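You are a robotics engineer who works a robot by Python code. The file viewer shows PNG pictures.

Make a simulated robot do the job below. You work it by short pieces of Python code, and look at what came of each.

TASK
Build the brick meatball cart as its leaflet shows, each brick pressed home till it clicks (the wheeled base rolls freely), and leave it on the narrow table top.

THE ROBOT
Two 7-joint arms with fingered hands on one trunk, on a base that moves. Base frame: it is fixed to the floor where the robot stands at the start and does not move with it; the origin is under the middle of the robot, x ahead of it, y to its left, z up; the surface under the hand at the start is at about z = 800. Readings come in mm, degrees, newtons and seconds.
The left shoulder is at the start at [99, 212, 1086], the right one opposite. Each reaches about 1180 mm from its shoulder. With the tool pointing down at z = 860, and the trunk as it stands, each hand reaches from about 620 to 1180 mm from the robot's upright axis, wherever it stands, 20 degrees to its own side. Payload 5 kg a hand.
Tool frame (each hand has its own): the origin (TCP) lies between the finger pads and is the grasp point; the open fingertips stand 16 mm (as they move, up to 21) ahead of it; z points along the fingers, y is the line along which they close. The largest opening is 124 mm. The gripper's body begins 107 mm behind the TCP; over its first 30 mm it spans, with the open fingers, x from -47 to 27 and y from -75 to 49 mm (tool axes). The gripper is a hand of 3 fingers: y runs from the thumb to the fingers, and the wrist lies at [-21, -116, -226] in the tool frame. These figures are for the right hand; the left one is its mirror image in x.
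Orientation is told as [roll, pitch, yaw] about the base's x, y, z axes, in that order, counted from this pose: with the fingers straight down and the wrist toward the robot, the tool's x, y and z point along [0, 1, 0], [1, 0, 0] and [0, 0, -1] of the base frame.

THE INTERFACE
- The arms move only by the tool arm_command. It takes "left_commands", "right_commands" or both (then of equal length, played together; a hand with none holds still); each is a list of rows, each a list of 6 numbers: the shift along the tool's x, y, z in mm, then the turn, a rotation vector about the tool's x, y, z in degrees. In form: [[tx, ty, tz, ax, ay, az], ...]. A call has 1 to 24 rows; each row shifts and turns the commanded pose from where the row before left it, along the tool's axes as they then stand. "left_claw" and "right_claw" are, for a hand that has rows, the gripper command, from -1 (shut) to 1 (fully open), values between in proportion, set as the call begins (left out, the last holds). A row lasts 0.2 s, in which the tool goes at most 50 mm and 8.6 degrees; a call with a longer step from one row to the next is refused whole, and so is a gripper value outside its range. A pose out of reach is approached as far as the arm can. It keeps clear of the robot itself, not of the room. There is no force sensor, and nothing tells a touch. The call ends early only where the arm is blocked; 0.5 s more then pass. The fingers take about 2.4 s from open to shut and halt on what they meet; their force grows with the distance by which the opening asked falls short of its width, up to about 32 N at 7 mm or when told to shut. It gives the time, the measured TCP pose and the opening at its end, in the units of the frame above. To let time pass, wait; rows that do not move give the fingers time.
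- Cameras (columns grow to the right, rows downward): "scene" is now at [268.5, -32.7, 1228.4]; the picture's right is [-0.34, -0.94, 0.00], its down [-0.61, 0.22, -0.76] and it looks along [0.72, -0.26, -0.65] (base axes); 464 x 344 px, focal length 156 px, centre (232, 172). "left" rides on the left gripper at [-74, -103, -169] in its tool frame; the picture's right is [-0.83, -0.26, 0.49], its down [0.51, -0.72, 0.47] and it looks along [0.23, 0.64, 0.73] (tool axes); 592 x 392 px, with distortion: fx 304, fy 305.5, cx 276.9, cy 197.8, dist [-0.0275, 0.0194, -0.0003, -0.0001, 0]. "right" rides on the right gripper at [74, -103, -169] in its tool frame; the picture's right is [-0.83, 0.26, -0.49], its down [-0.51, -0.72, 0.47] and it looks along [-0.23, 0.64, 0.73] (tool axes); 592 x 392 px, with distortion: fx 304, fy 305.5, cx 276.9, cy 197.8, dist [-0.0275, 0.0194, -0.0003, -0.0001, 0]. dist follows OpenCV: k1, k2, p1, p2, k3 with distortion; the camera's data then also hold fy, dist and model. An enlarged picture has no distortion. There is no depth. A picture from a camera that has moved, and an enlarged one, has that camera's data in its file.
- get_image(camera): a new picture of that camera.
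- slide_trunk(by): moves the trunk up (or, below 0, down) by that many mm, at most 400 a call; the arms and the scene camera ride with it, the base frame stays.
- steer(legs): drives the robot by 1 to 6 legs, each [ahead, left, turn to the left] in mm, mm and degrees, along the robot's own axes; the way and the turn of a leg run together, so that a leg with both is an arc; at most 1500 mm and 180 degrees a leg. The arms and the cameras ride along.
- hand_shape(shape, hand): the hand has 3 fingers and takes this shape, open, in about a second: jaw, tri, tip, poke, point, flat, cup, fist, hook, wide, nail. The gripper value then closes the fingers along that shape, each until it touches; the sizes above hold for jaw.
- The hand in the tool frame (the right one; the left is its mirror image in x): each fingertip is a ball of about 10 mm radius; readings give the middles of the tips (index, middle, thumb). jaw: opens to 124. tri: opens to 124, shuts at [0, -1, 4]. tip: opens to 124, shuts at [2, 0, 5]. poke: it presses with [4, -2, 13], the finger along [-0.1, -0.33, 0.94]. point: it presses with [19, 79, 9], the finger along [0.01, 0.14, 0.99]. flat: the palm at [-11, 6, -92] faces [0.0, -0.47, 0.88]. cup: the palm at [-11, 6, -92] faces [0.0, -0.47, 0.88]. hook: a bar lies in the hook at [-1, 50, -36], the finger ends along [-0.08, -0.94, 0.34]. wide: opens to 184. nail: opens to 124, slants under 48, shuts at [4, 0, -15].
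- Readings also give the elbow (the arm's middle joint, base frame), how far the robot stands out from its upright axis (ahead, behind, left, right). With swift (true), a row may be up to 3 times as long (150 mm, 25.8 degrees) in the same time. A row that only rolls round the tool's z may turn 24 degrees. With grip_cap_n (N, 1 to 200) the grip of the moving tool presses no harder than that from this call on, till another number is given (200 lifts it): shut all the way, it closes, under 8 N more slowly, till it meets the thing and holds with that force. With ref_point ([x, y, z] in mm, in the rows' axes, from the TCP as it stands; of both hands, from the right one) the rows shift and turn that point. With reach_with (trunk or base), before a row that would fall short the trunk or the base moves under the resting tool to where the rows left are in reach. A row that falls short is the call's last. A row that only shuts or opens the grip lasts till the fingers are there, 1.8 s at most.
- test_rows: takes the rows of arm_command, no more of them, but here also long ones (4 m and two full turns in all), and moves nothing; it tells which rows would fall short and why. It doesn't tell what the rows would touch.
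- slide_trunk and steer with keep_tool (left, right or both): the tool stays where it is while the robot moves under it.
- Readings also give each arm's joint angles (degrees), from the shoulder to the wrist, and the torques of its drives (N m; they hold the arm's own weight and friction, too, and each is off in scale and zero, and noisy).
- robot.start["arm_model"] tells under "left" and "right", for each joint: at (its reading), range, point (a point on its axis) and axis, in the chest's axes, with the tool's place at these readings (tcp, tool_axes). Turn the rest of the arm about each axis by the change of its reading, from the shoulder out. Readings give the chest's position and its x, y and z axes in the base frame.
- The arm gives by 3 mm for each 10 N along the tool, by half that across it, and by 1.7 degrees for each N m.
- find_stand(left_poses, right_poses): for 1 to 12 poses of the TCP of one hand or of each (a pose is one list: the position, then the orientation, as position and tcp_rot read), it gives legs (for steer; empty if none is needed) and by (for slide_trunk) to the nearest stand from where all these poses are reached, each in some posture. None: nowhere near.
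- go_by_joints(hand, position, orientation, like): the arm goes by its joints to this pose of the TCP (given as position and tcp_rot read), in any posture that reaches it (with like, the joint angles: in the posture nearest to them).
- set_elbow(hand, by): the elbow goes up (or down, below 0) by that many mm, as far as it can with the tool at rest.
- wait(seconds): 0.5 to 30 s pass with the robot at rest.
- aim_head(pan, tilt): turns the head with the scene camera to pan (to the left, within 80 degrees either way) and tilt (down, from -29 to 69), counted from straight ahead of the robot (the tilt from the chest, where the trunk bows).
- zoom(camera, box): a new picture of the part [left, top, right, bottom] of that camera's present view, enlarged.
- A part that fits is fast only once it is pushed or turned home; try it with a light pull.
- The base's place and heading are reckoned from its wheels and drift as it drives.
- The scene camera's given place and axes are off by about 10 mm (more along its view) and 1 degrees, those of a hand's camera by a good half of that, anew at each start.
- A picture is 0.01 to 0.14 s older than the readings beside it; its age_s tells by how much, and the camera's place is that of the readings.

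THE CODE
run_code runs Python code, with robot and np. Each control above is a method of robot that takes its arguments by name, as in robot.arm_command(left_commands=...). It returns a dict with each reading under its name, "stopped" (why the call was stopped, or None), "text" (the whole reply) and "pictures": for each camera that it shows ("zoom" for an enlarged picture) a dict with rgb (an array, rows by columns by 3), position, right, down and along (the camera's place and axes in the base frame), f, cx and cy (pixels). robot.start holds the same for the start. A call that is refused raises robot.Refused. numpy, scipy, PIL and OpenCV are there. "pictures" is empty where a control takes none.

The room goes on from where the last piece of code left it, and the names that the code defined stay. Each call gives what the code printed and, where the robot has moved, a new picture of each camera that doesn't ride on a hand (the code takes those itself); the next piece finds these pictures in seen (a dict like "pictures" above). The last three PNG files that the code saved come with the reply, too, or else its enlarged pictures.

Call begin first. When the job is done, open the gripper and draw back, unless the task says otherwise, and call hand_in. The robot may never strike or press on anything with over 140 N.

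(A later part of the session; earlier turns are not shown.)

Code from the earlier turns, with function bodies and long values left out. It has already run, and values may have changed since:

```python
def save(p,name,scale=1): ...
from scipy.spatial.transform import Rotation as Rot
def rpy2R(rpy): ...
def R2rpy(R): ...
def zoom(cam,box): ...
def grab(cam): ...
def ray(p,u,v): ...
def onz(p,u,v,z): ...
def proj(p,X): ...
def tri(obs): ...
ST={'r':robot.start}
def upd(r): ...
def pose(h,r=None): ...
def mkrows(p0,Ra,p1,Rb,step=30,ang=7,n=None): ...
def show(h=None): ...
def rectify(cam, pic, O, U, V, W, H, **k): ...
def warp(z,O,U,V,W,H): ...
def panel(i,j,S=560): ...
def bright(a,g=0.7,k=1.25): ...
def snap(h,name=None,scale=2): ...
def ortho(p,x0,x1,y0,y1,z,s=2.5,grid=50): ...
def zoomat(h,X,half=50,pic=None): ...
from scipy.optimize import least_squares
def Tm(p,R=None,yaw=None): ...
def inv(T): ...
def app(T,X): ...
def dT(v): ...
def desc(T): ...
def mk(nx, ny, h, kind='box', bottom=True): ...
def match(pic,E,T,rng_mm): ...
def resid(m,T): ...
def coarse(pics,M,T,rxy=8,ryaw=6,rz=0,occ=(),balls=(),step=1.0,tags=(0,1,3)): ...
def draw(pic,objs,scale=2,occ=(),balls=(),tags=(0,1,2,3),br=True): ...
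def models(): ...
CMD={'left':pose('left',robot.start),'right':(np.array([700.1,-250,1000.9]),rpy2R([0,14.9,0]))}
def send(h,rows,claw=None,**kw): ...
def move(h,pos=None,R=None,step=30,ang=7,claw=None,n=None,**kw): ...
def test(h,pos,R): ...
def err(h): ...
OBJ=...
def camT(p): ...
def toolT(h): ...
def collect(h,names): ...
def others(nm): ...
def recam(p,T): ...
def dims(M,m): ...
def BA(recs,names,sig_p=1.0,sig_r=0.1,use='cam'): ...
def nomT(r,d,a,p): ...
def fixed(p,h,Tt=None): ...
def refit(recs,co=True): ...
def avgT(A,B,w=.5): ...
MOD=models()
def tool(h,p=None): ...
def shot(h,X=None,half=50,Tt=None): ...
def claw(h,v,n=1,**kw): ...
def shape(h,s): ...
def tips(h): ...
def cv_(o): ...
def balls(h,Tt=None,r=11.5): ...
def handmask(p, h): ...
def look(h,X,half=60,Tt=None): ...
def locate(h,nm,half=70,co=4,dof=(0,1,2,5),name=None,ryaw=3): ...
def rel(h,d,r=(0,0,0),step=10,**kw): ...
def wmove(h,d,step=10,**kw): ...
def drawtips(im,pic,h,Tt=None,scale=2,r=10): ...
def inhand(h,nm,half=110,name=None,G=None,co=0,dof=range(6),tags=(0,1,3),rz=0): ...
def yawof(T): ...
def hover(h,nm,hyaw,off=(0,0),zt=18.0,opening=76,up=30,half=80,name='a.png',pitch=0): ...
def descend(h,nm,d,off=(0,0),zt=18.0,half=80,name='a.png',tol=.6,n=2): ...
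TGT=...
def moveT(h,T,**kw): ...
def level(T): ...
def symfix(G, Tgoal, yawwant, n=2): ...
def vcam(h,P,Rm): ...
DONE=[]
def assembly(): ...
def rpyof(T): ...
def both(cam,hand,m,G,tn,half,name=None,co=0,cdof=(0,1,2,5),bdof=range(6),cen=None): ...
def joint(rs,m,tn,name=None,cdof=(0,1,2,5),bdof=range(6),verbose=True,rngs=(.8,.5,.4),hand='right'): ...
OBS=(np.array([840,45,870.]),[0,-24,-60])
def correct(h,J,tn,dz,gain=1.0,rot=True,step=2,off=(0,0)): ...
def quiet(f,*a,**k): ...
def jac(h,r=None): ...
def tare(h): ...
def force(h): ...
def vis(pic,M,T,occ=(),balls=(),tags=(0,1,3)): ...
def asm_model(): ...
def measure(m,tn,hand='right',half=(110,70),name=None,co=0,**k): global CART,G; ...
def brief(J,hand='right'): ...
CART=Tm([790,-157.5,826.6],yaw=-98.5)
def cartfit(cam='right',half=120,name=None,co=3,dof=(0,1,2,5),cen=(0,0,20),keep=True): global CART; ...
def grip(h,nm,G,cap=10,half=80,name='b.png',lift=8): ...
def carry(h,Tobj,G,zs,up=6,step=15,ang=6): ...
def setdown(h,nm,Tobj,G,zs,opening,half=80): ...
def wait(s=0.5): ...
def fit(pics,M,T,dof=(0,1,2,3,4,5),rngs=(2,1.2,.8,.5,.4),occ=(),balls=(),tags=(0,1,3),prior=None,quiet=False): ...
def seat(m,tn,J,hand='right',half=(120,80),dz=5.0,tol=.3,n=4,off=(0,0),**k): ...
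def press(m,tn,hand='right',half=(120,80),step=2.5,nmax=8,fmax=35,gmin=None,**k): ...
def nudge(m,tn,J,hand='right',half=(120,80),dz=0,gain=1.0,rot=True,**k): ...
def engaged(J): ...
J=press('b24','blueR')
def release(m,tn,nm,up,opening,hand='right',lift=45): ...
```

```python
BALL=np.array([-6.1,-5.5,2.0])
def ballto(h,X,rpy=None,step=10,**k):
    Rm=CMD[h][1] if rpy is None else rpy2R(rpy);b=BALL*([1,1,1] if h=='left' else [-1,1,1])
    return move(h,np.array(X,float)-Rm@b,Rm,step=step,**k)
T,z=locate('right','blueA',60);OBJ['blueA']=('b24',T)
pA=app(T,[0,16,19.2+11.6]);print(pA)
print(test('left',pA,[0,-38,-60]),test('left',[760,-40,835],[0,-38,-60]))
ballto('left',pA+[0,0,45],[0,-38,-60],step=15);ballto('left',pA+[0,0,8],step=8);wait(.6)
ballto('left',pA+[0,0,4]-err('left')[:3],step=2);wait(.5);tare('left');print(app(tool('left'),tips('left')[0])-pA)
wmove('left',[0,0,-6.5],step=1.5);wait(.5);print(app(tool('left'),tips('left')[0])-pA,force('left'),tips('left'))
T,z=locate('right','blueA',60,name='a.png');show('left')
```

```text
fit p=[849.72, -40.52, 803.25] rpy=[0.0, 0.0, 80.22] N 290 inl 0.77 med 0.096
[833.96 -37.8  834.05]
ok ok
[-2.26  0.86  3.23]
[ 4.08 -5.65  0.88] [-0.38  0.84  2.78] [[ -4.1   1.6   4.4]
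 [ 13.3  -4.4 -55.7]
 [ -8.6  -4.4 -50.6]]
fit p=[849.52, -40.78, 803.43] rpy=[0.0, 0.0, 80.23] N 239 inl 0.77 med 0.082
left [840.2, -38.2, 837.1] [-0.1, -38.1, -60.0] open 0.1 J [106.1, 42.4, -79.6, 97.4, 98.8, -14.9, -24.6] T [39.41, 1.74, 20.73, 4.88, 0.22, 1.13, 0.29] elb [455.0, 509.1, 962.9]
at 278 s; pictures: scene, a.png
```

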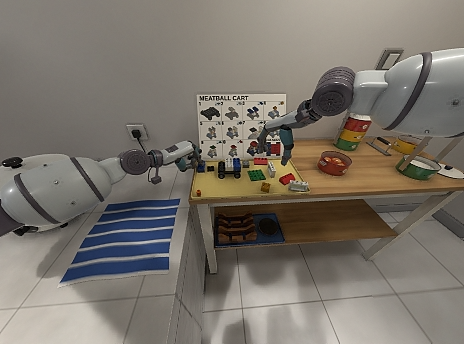

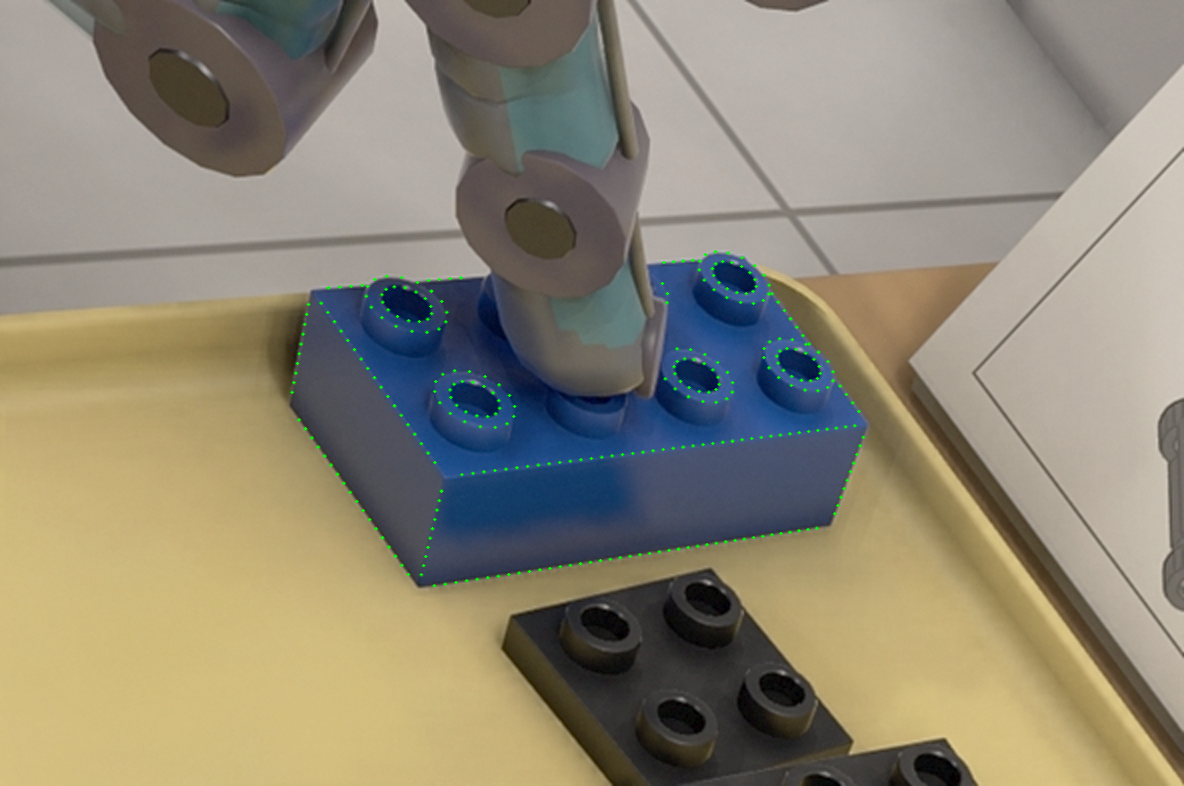

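```python
BALL=np.array([-4,1.0,4.4])
u=np.array([-np.cos(np.radians(9.7)),np.sin(np.radians(9.7)),0])
wmove('left',u*20+[0,0,-.5],step=3);wait(.5)
OBJ['blueA']=('b24',Tm(u*18)@OBJ['blueA'][1]);T,z=locate('right','blueA',60,name='a.png',co=8,ryaw=6);OBJ['blueA']=('b24',T)
print(app(inv(T)@tool('left'),tips('left')[0]),force('left'),tips('left'))
```

```text
fit p=[830.21, -36.94, 803.34] rpy=[0.0, 0.0, 80.11] N 245 inl 0.83 med 0.082
[-5.12 11.36 32.16] [0.4  0.39 5.03] [[ -4.7   1.    3.3]
 [ 13.3  -4.4 -55.7]
 [ -8.6  -4.4 -50.6]]
at 280 s; pictures: scene, a.png
```

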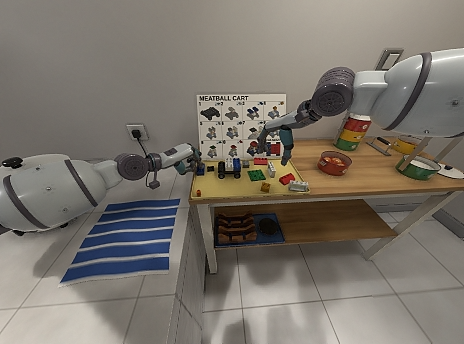

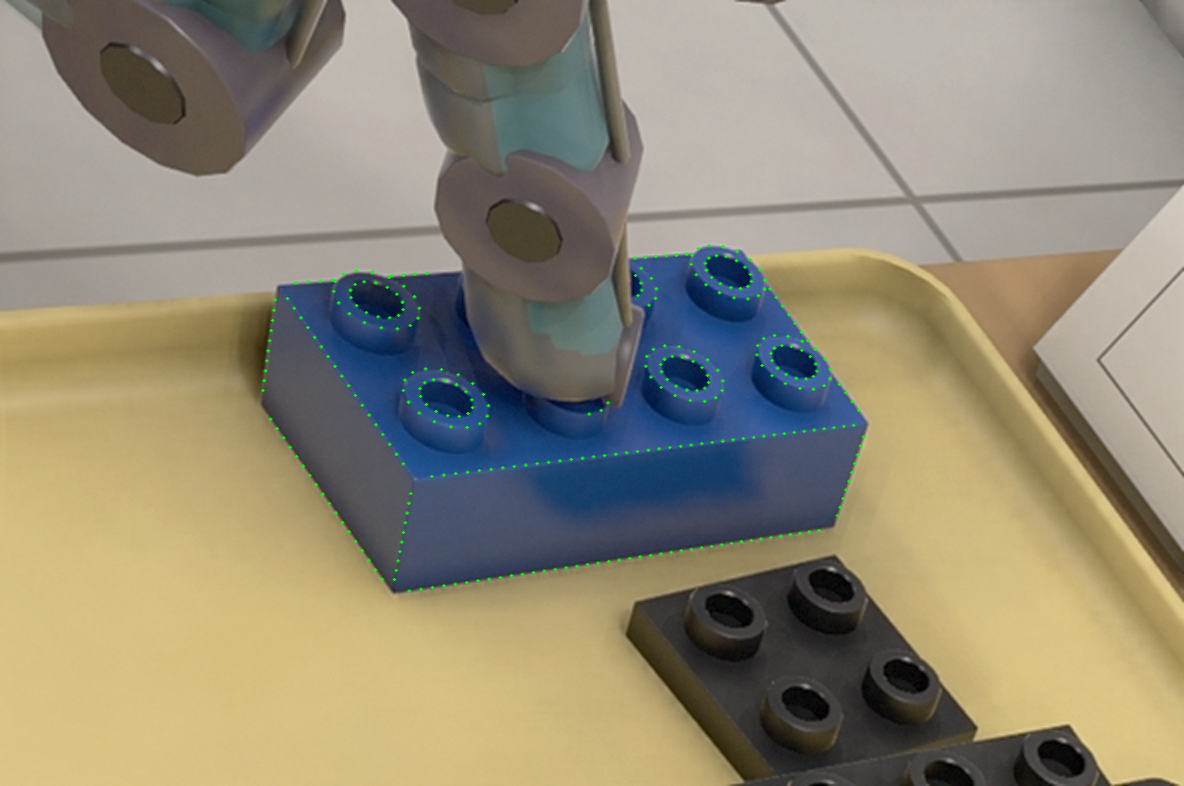

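```python
w=np.array([-u[1],u[0],0])
wmove('left',u*35,step=4);wmove('left',u*35+w*22,step=4);wait(.5);print(force('left'))
wmove('left',[0,0,12],step=3);wmove('left',[0,0,35]);
move('left',OBS[0]+[0,0,25],OBS[1],step=15);shape('left','jaw');claw('left',1);move('left',*OBS);wait(.5)
OBJ['blueA']=('b24',Tm(u*70+w*22)@OBJ['blueA'][1]);T,z=locate('right','blueA',70,name='a.png',co=8,ryaw=15);OBJ['blueA']=('b24',T)
print(tips('left'))
```

```text
[ 4.75 -0.23  7.91]
fit p=[751.99, -40.33, 803.67] rpy=[0.0, 0.0, 80.96] N 299 inl 0.90 med 0.075
[[ -7.7  67.5   5.1]
 [ 15.   72.6   4.8]
 [  0.1 -73.2   2. ]]
at 293 s; pictures: scene, a.png
```

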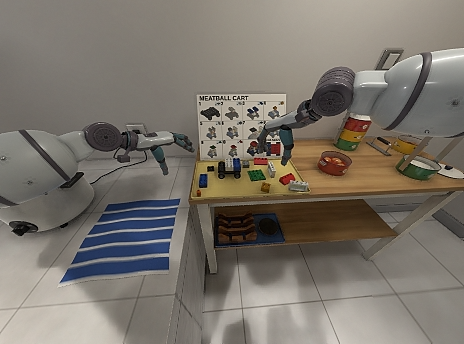

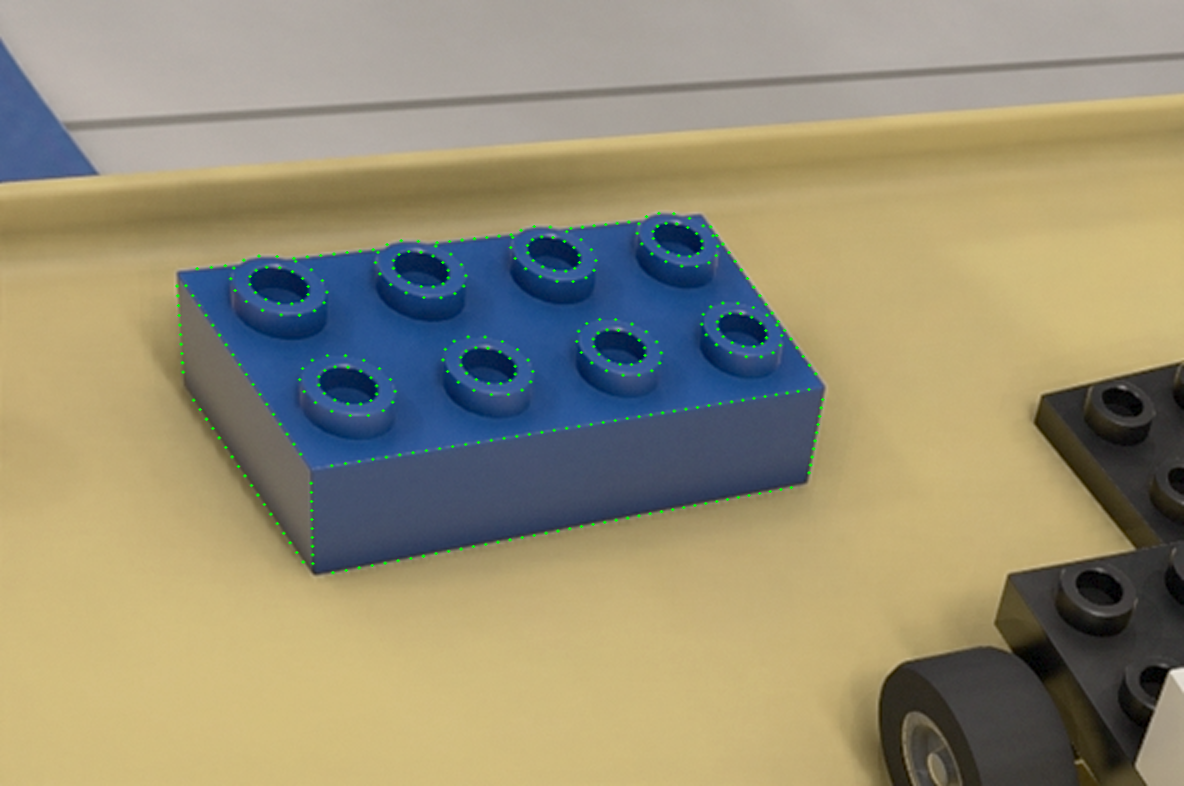

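```python
move('left',OBS[0]+[-20,90,30],OBS[1],step=20)
T,z=locate('right','orange',50,name='c.png',dof=(0,1),co=6,ryaw=0);OBJ['orange']=('rnd',T)
d=hover('right','blueA',81-90,opening=74)
G=descend('right','blueA',d,zt=17.5);show('right')
G=grip('right','blueA',G,cap=10)
```

```text
fit p=[686.77, -17.21, 804.4] rpy=[0.0, 0.0, 0.0] N 51 inl 0.82 med 0.129
fit p=[751.06, -40.56, 804.37] rpy=[0.0, 0.0, 81.16] N 285 inl 0.93 med 0.038
to go [  0.05   0.38 -30.68] err [-1.49 -0.67  1.13  0.05 -0.31  0.4 ]
fit p=[750.14, -39.61, 804.76] rpy=[0.0, 0.0, 81.14] N 235 inl 0.96 med 0.048
to go [ 0.47 -0.49 -3.95]
fit p=[751.52, -40.28, 804.03] rpy=[0.0, 0.0, 81.17] N 216 inl 0.94 med 0.046
to go [-0.52 -1.11 -1.19]
fit p=[750.76, -40.11, 804.52] rpy=[0.0, 0.0, 81.18] N 229 inl 0.95 med 0.045
to go [ 0.02  0.84 -0.08]
right [749.5, -40.7, 822.2] [0.1, -0.3, -8.6] open 73.0 J [-38.5, 146.5, 67.5, 114.5, 57.1, -73.6, 98.0] T [38.68, 1.58, 18.97, -2.71, -1.38, -0.18, 0.38] elb [506.2, -449.8, 1178.2]
fit p=[750.02, -39.98, 804.6] rpy=[-0.03, -0.08, 81.11] N 202 inl 0.96 med 0.053
  G p=[0.75, -1.02, 17.5] rpy=[-179.79, -0.02, 0.32] open 57.4 tips in obj [[12.2, -39.7, 12.9], [-11.8, -39.0, 12.8], [-1.5, 39.4, 12.9]]
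fit p=[748.61, -39.11, 811.38] rpy=[-0.06, -0.05, 81.03] N 202 inl 1.00 med 0.054
  G p=[0.69, -1.01, 17.53] rpy=[-179.78, -0.05, 0.34] open 57.4 tips in obj [[12.2, -39.7, 12.9], [-11.8, -39.0, 12.9], [-1.4, 39.4, 12.9]]
at 308 s; pictures: scene, c.png, a.png, b.png
```

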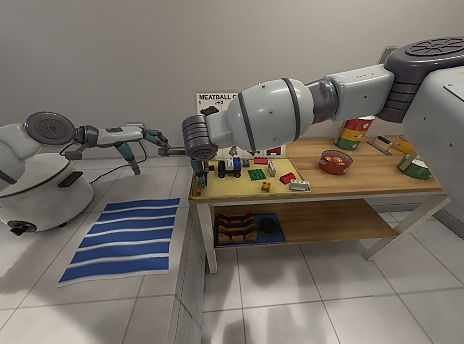

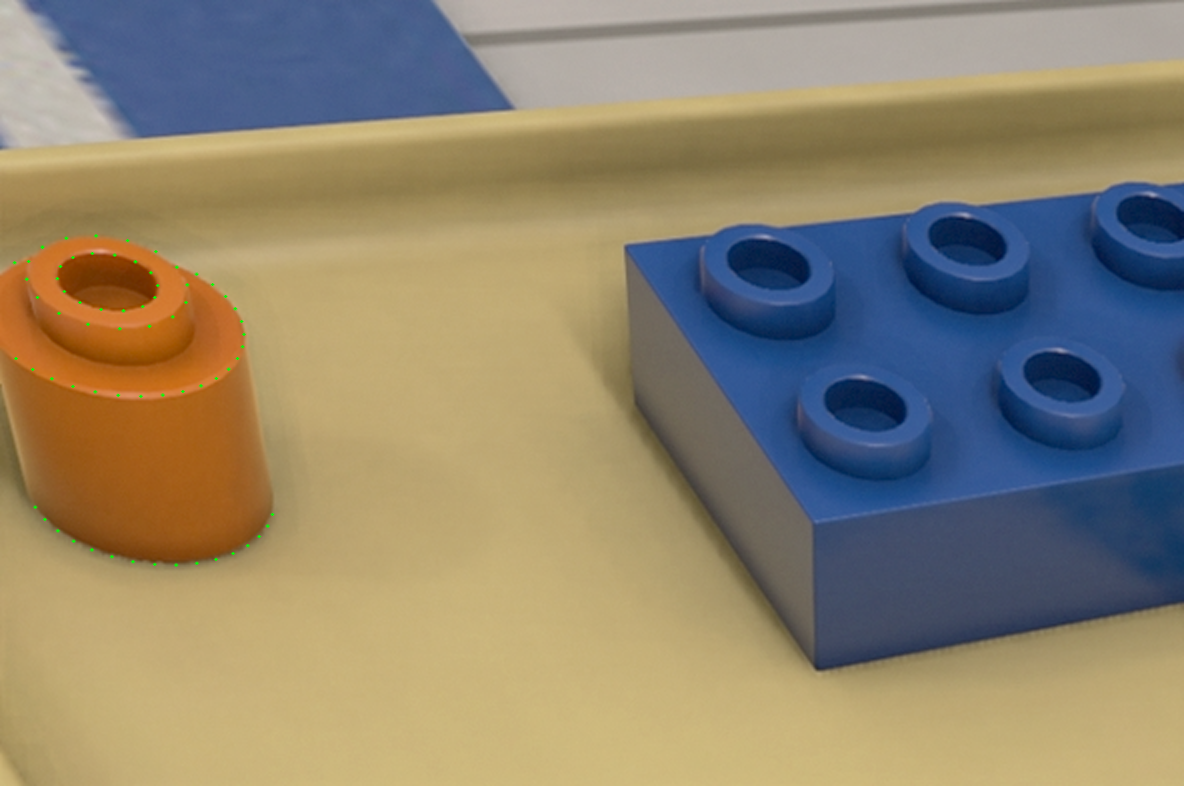

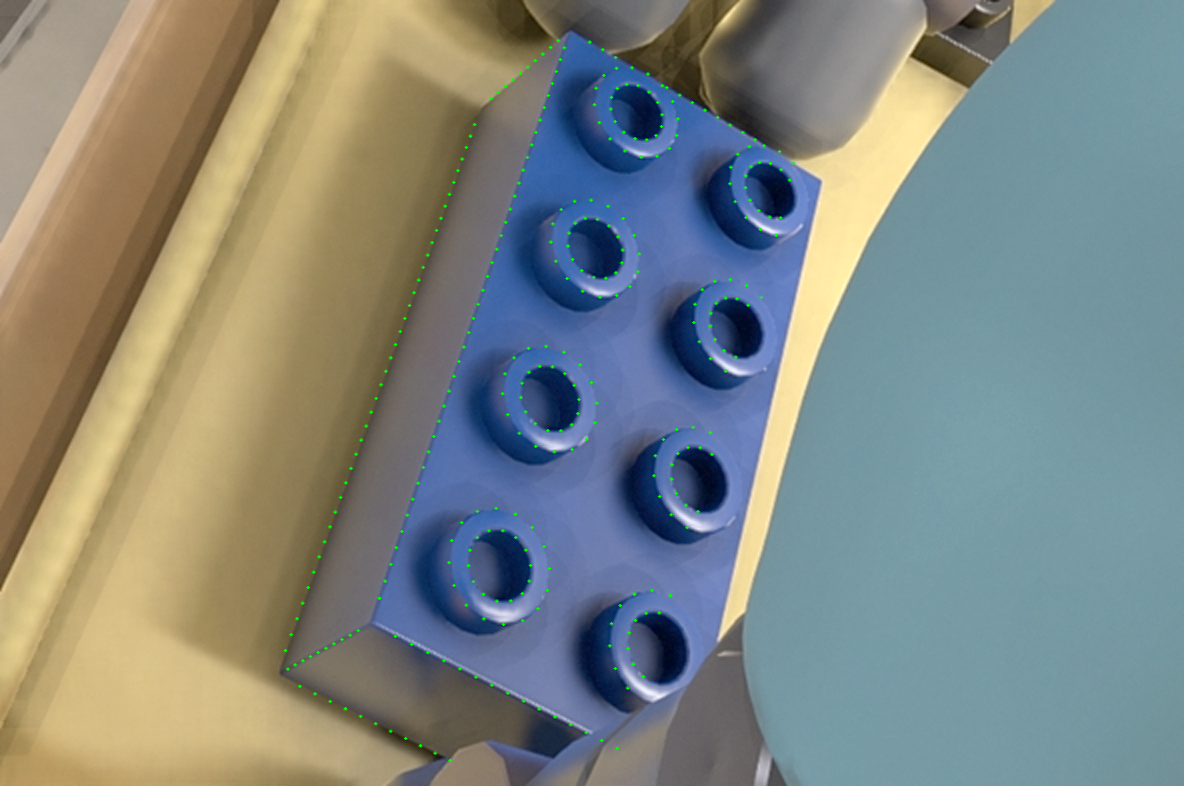

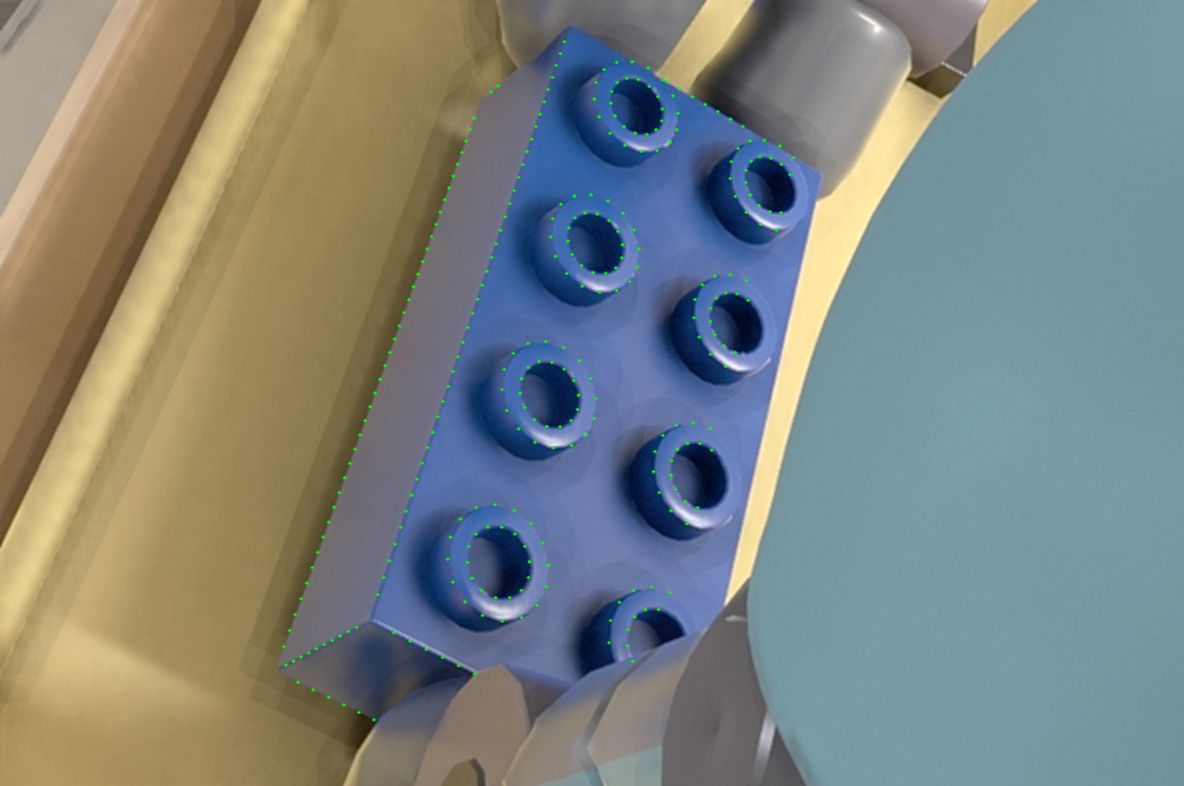

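```python
G=symfix(G,CART@TGT['blueF'],-10)
carry('right',CART@Tm([-3,0,22])@TGT['blueF'],G,880,up=4)
move('left',*OBS,step=20);wait(.5)
G,T=inhand('right','blueA',80,G=G)
J=measure('b24','blueF',name='ab',co=2,half=(100,80));tare('right');brief(J)
```

```text
fit p=[797.73, -120.63, 863.28] rpy=[-0.13, 0.24, -100.97] N 201 inl 0.99 med 0.046
  G p=[0.77, -1.11, 17.48] rpy=[179.65, -0.17, -179.77] open 57.5 tips in obj [[-12.1, 39.8, 12.9], [11.9, 39.1, 13.0], [1.4, -39.4, 12.7]]
right: cart p=[792.63, -156.04, 825.72] rpy=[0.0, 0.0, -101.41] (0.97/66) | brick-target p=[-3.78 -2.08 28.05] rpy=[-0.13  0.25  0.39] (0.99/202)
left: cart p=[792.12, -155.9, 827.04] rpy=[0.0, 0.0, -101.46] (0.85/254) | brick-target p=[-3.04 -1.64 27.21] rpy=[0.05 0.17 0.22] (0.88/228)
JOINT cart p=[792.39, -156.03, 826.54] rpy=[0.0, 0.0, -101.44] | brick-target p=[-3.62 -1.87 27.49] rpy=[0.   0.25 0.39] [(0.95, 66), (0.99, 200), (0.9, 254), (0.92, 229)]
   G p=[0.83, -1.15, 17.38] rpy=[179.75, -0.18, -179.71] err [-1.62  1.78  1.54  0.05  0.01  0.55] open 57.5 tq [37.95, 2.53, 19.0, -3.72, -1.17, 0.12, 0.41]
D [-3.62 -1.87 27.49] [0.  0.2 0.4] | G [ 0.8 -1.1 17.4] | cart [ 792.4 -156.   826.5] [   0.     0.  -101.4] | err [-1.6  1.8  1.5] open 57.5 F [-0. -0. -0.] [0.97, 0.99, 0.85, 0.88]
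at 315 s; pictures: scene, a.png, b.png
```

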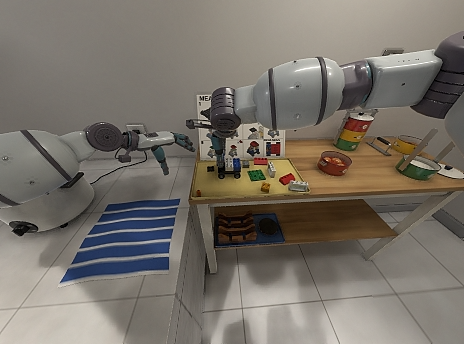

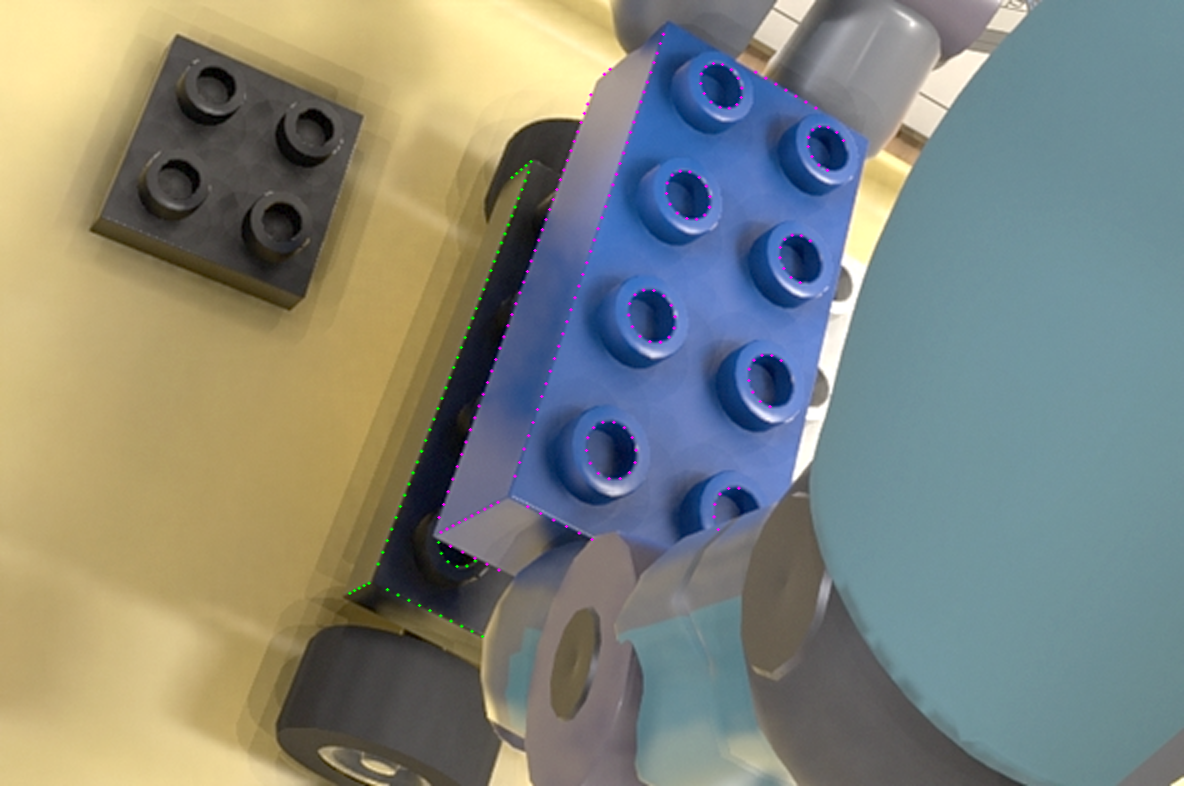

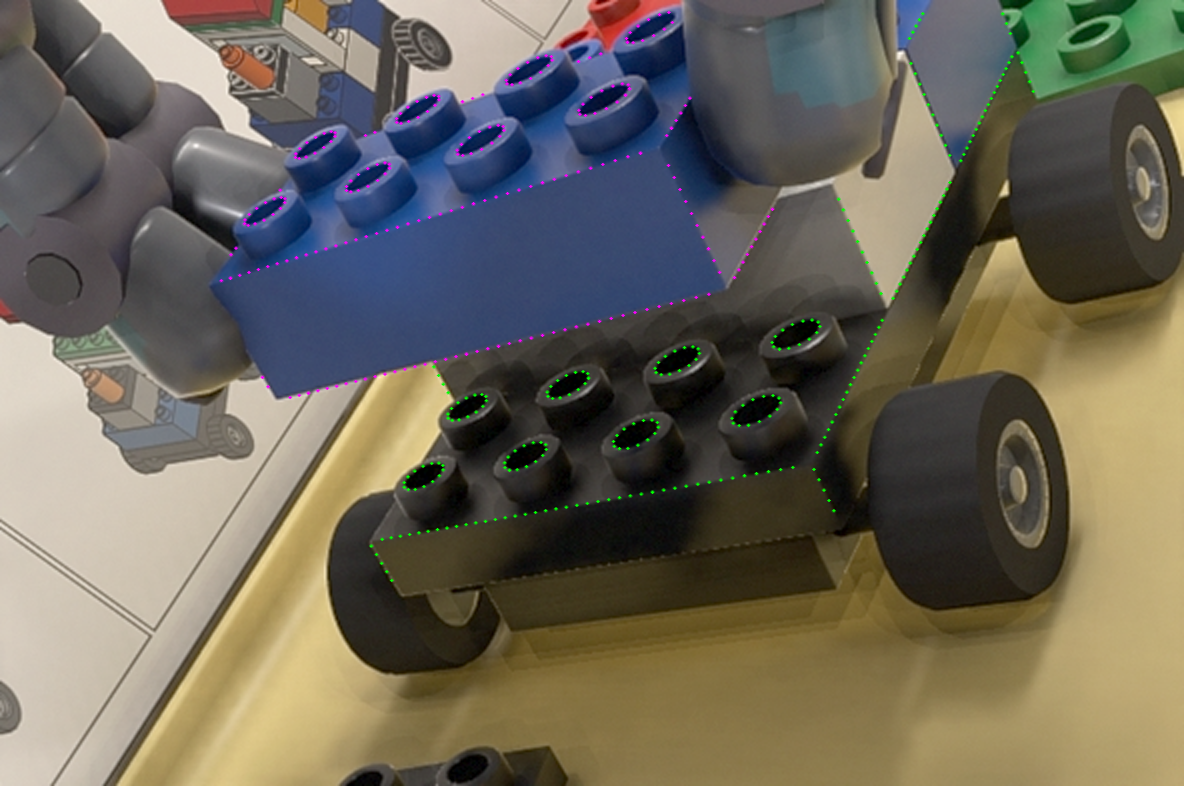

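```python
H=(100,80)
correct('right',J,'blueF',22,off=(-2.5,0));J=quiet(measure,'b24','blueF',half=H);brief(J)
correct('right',J,'blueF',9,off=(-2,0),step=3);J=quiet(measure,'b24','blueF',half=H);brief(J)
J=seat('b24','blueF',J,half=H);tare('right')
J=nudge('b24','blueF',J,half=H,dz=-3)
for i in range(3):
    if engaged(J): break
    J=nudge('b24','blueF',J,half=H,dz=-.3)
```

```text
D [-2.83 -0.53 21.61] [-0.4 -0.1  0.1] | G [ 0.9 -1.2 17.7] | cart [ 792.3 -156.   827.1] [   0.     0.  -101.5] | err [-2.1  2.3  2.7] open 56.4 F [ 1. -0. -1.] [0.91, 0.94, 0.84, 0.86]
Traceback (most recent call last):
  File "code40", line 4, in quiet
    with contextlib.redirect_stdout(io.StringIO()): return f(*a,**k)
                                                           ~^^^^^^^^
  File "code44", line 5, in measure
    r=both(hand,hand,m,G,tn,half[0],co=co,**k)
  File "code36", line 33, in both
    Tc_,i1=fit(z,A,Tc_,dof=cdof,occ=occ+[(M,Tb)],balls=b,quiet=True,rngs=(1.5,1,.6,.4));occ=[(Mo,Tc_@To_) for Mo,To_ in assembly()]
           ~~~^^^^^^^^^^^^^^^^^^^^^^^^^^^^^^^^^^^^^^^^^^^^^^^^^^^^^^^^^^^^^^^^^^^^^^^^^
  File "code48", line 6, in fit
    return _fit(pics,M,T,dof,b,occ,balls,tags,quiet=quiet)
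ValueError: need at least one array to concatenate
at 318 s; pictures: scene, 918_zoom.png, 921_zoom.png, 926_zoom.png
```

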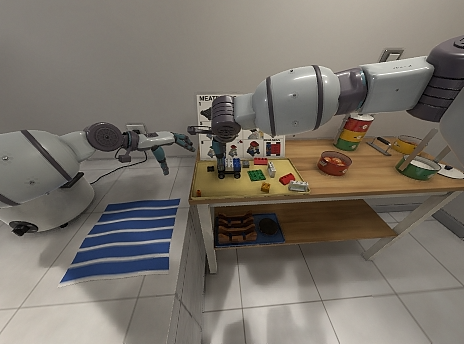

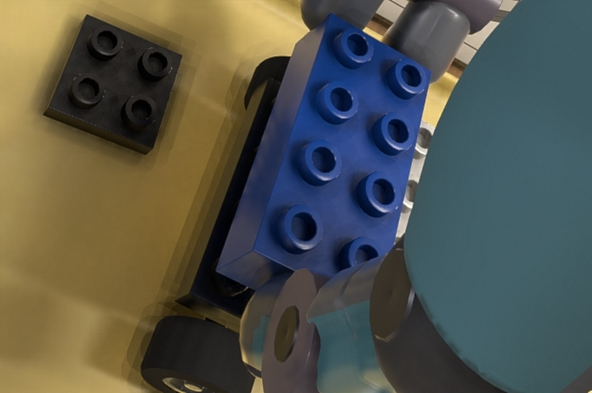

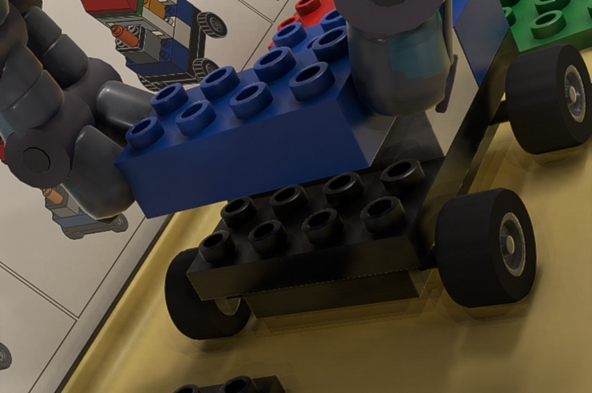

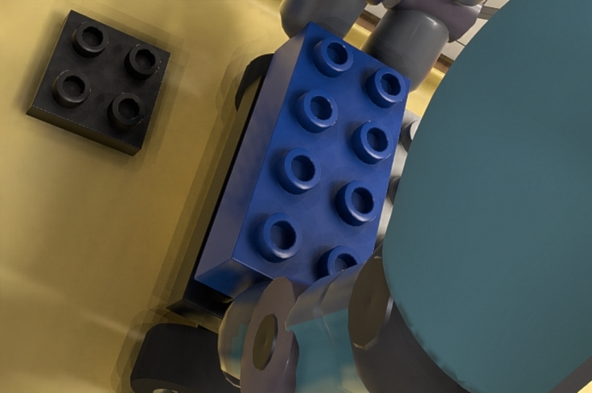

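```python
def _fit(pics,M,T,dof=(0,1,2,3,4,5),rngs=(2,1.2,.8,.5,.4),occ=(),balls=(),tags=(0,1,3),prior=None,quiet=False):
    if isinstance(pics,dict):pics=[pics]
    dof=list(dof);c=Tm([0,0,M['h']]);T0=T.copy();x=np.zeros(len(dof));ms=[]
    def TT(x):
        v=np.zeros(6);v[dof]=x;return T0@c@dT(v)@inv(c)
    for rg in rngs:
        m2=[match(p,E,T,rg) for p in pics for E in [vis(p,M,T,occ,balls,tags)] if len(E)>3]
        if not m2: break
        ms=m2;fs=max(.08,rg/4)
        def f(x):
            e=np.concatenate([resid(m,TT(x)) for m in ms])/fs
            return np.r_[np.sign(e)*np.sqrt(np.log1p(e*e))*fs,x*0.12]
        x=least_squares(f,x,max_nfev=25).x;T=TT(x)
    if not ms:
        return T,dict(ms=[dict(X=np.zeros((0,3)),uv=np.zeros((0,2)),n=np.zeros((0,2)),sc=1.,pic=pics[0],tag=np.zeros(0),N=0)],inl=0.,med=9.,N=0)
    r=np.concatenate([resid(m,T) for m in ms]);N=sum(m['N'] for m in ms)
    info=dict(ms=ms,inl=float((abs(r)<.2).sum()/N),med=float(np.median(abs(r))) if len(r) else 9.,N=N)
    if not quiet: print('fit',desc(T),'N',N,'inl %.2f med %.3f'%(info['inl'],info['med']))
    return T,info
_match=match
def match(pic,E,T,rng_mm):
    if len(E)==0: return dict(X=np.zeros((0,3)),uv=np.zeros((0,2)),n=np.zeros((0,2)),sc=1.,pic=pic,tag=np.zeros(0),N=0)
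    return _match(pic,E,T,rng_mm)
MOD['base']=mk(6,4,9.6)
J=measure('b24','blueF',half=H,name='ab');brief(J)
```

```text
right: cart p=[792.57, -156.7, 826.49] rpy=[0.0, 0.0, -101.57] (0.44/104) | brick-target p=[-3.16  1.01  9.88] rpy=[0.16 0.14 0.02] (0.99/201)
left: cart p=[791.92, -155.52, 827.28] rpy=[0.0, 0.0, -101.5] (0.56/321) | brick-target p=[-1.99  1.75  9.21] rpy=[ 0.22  0.14 -0.1 ] (0.87/227)
JOINT cart p=[792.35, -156.24, 826.7] rpy=[0.0, 0.0, -101.54] | brick-target p=[-3.16  1.02  9.85] rpy=[ 0.12  0.23 -0.05] [(0.43, 104), (0.98, 200), (0.53, 320), (0.81, 229)]
   G p=[0.89, -1.28, 17.6] rpy=[179.42, -0.19, -179.7] err [-1.46  3.13  2.91  0.06 -0.08  0.43] open 57.0 tq [37.55, 3.11, 18.79, -4.27, -1.2, -0.04, 0.15]
D [-3.16  1.02  9.85] [ 0.1  0.2 -0. ] | G [ 0.9 -1.3 17.6] | cart [ 792.3 -156.2  826.7] [   0.     0.  -101.5] | err [-1.5  3.1  2.9] open 57.0 F [-0.  0.  0.] [0.44, 0.99, 0.56, 0.87]
at 318 s; pictures: a.png, b.png
```

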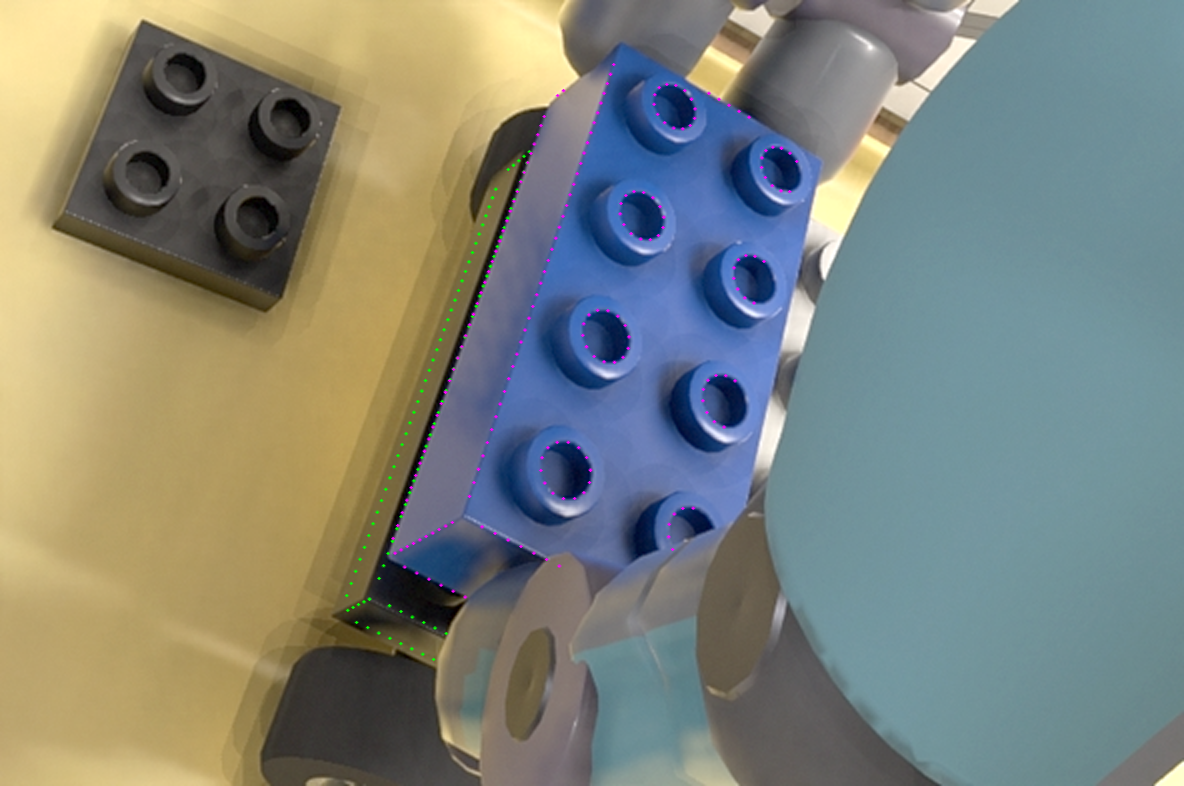

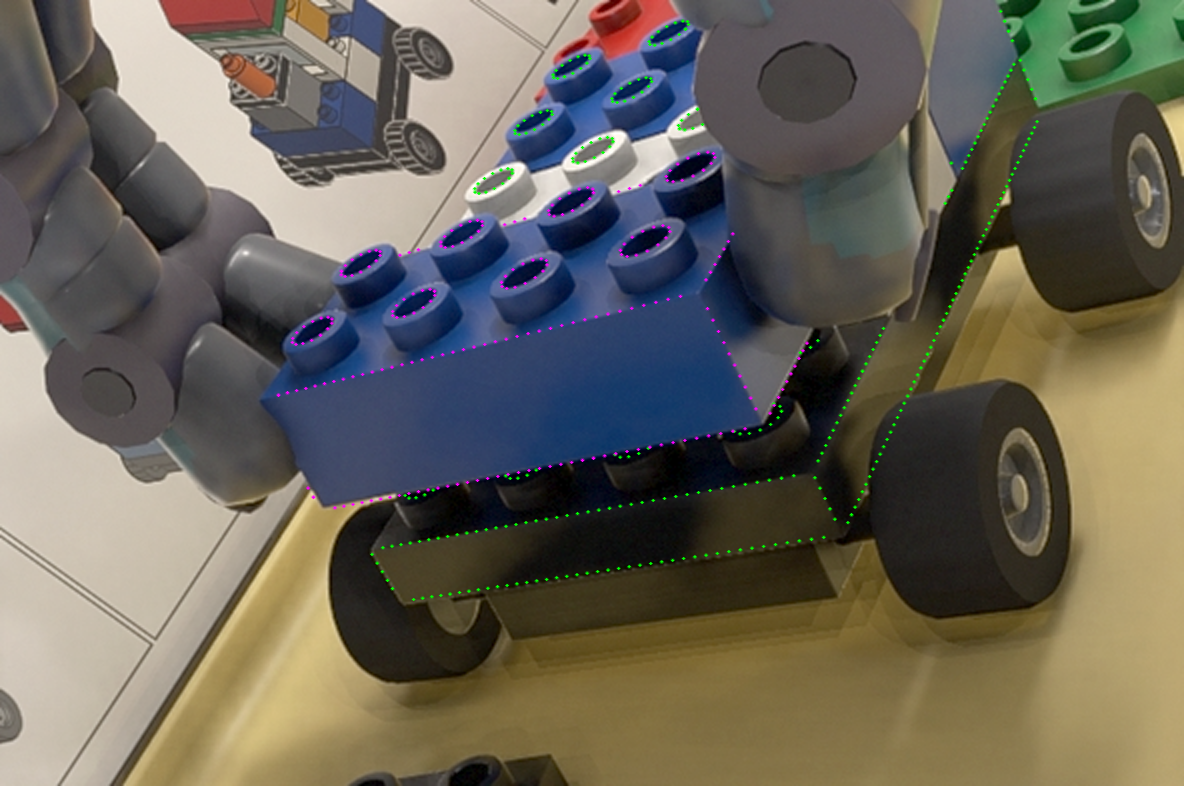

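```python
E0=mk(6,4,9.6)['E'];bb=balls('right')
for dz in (0,-.4,-.8,-1.2,-1.6,-2):
    Mb=mk(6,4,9.6);Mb['E'][Mb['E'][:,12]==3,2]+=dz
    print(dz,[np.median(abs(resid(match(z,vis(z,Mb,J['Tc'],balls=bb,tags=(3,)),J['Tc'],.6),J['Tc']))).round(2) for z in J['zs']])
MOD['base']=mk(6,4,9.6);MOD['base']['E'][MOD['base']['E'][:,12]==3,2]-=.9
J=seat('b24','blueF',J,half=H);tare('right')
```

```text
0 [np.float64(0.04), np.float64(0.32)]
-0.4 [np.float64(0.1), np.float64(0.16)]
-0.8 [np.float64(0.44), np.float64(0.29)]
-1.2 [np.float64(0.41), np.float64(0.27)]
-1.6 [np.float64(0.49), np.float64(0.1)]
-2 [np.float64(0.38), np.float64(0.39)]
D [-0.09 -0.22  4.54] [ 0.2  0.3 -0.2] | G [ 0.9 -1.2 17.5] | cart [ 792.2 -156.5  827.1] [   0.     0.  -101.5] | err [-1.3  3.1  3.9] open 57.0 F [-0.  1.  0.] [0.93, 0.98, 0.61, 0.91]
at 320 s; pictures: scene, a.png, b.png
```

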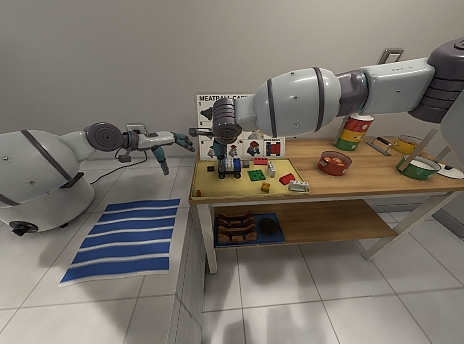

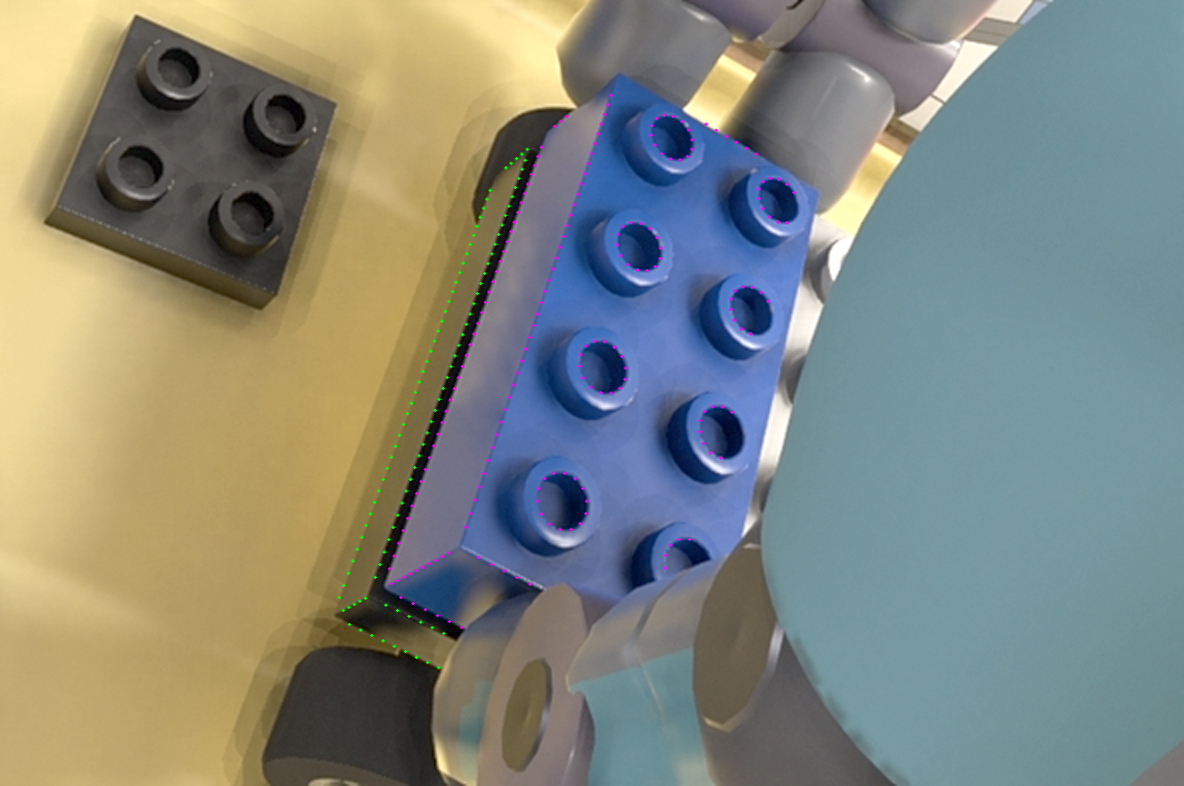

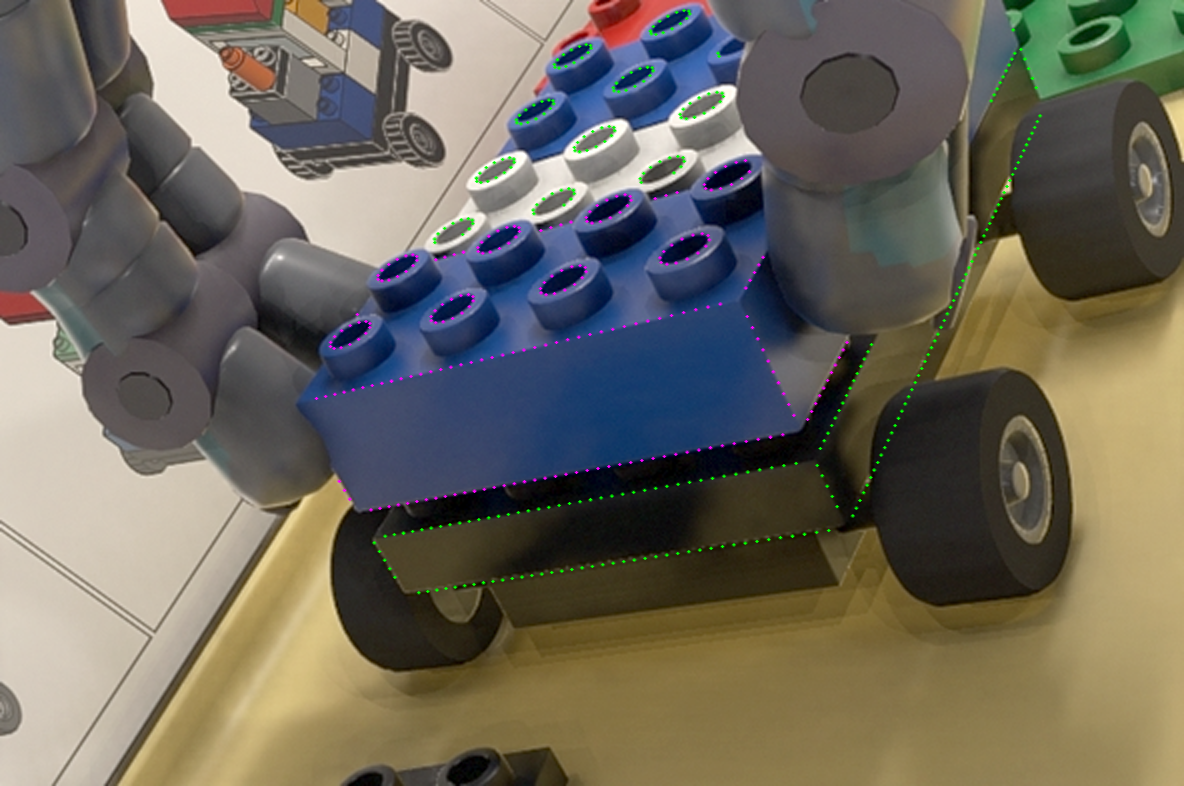

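```python
MOD['base']=mk(6,4,9.6);MOD['base']['E'][MOD['base']['E'][:,12]==3,2]-=.35
J=nudge('b24','blueF',J,half=H,dz=-2.5)
for i in range(3):
    if engaged(J): break
    J=nudge('b24','blueF',J,half=H,dz=-.3)
if engaged(J):
    wmove('right',[0,0,-2],step=1)
    claw('right',-1,grip_cap_n=28);wait(.5);J=quiet(measure,'b24','blueF',half=H);brief(J)
    J=press('b24','blueF',half=H)
```

```text
D [-0.08 -0.14  3.57] [ 0.1  0.2 -0.1] | G [ 1.  -1.4 17.2] | cart [ 792.  -157.7  827. ] [   0.     0.  -101.8] | err [-2.   0.8  4.2] open 57.0 F [-0. -1.  2.] [0.96, 0.99, 0.68, 0.91]
D [-0.09 -0.21  3.4 ] [ 0.2  0.1 -0.1] | G [ 0.8 -1.2 16.4] | cart [ 791.4 -157.6  826.7] [   0.     0.  -102.1] | err [-2.4  2.4  4.3] open 54.3 F [ 1. -1.  4.] [0.4, 0.98, 0.67, 0.88]
D [-1.25 -0.77  3.98] [ 0.3  0.1 -0. ] | G [ 0.7 -1.4 16. ] | cart [ 792.3 -158.3  826.7] [  -0.    -0.3 -102.2] | err [-1.4  2.8  6.9] open 54.2 F [ 3. -1.  6.] [0.49, 0.99, 0.67, 0.83]
halt 2.5
at 324 s; pictures: scene, a.png, b.png
```

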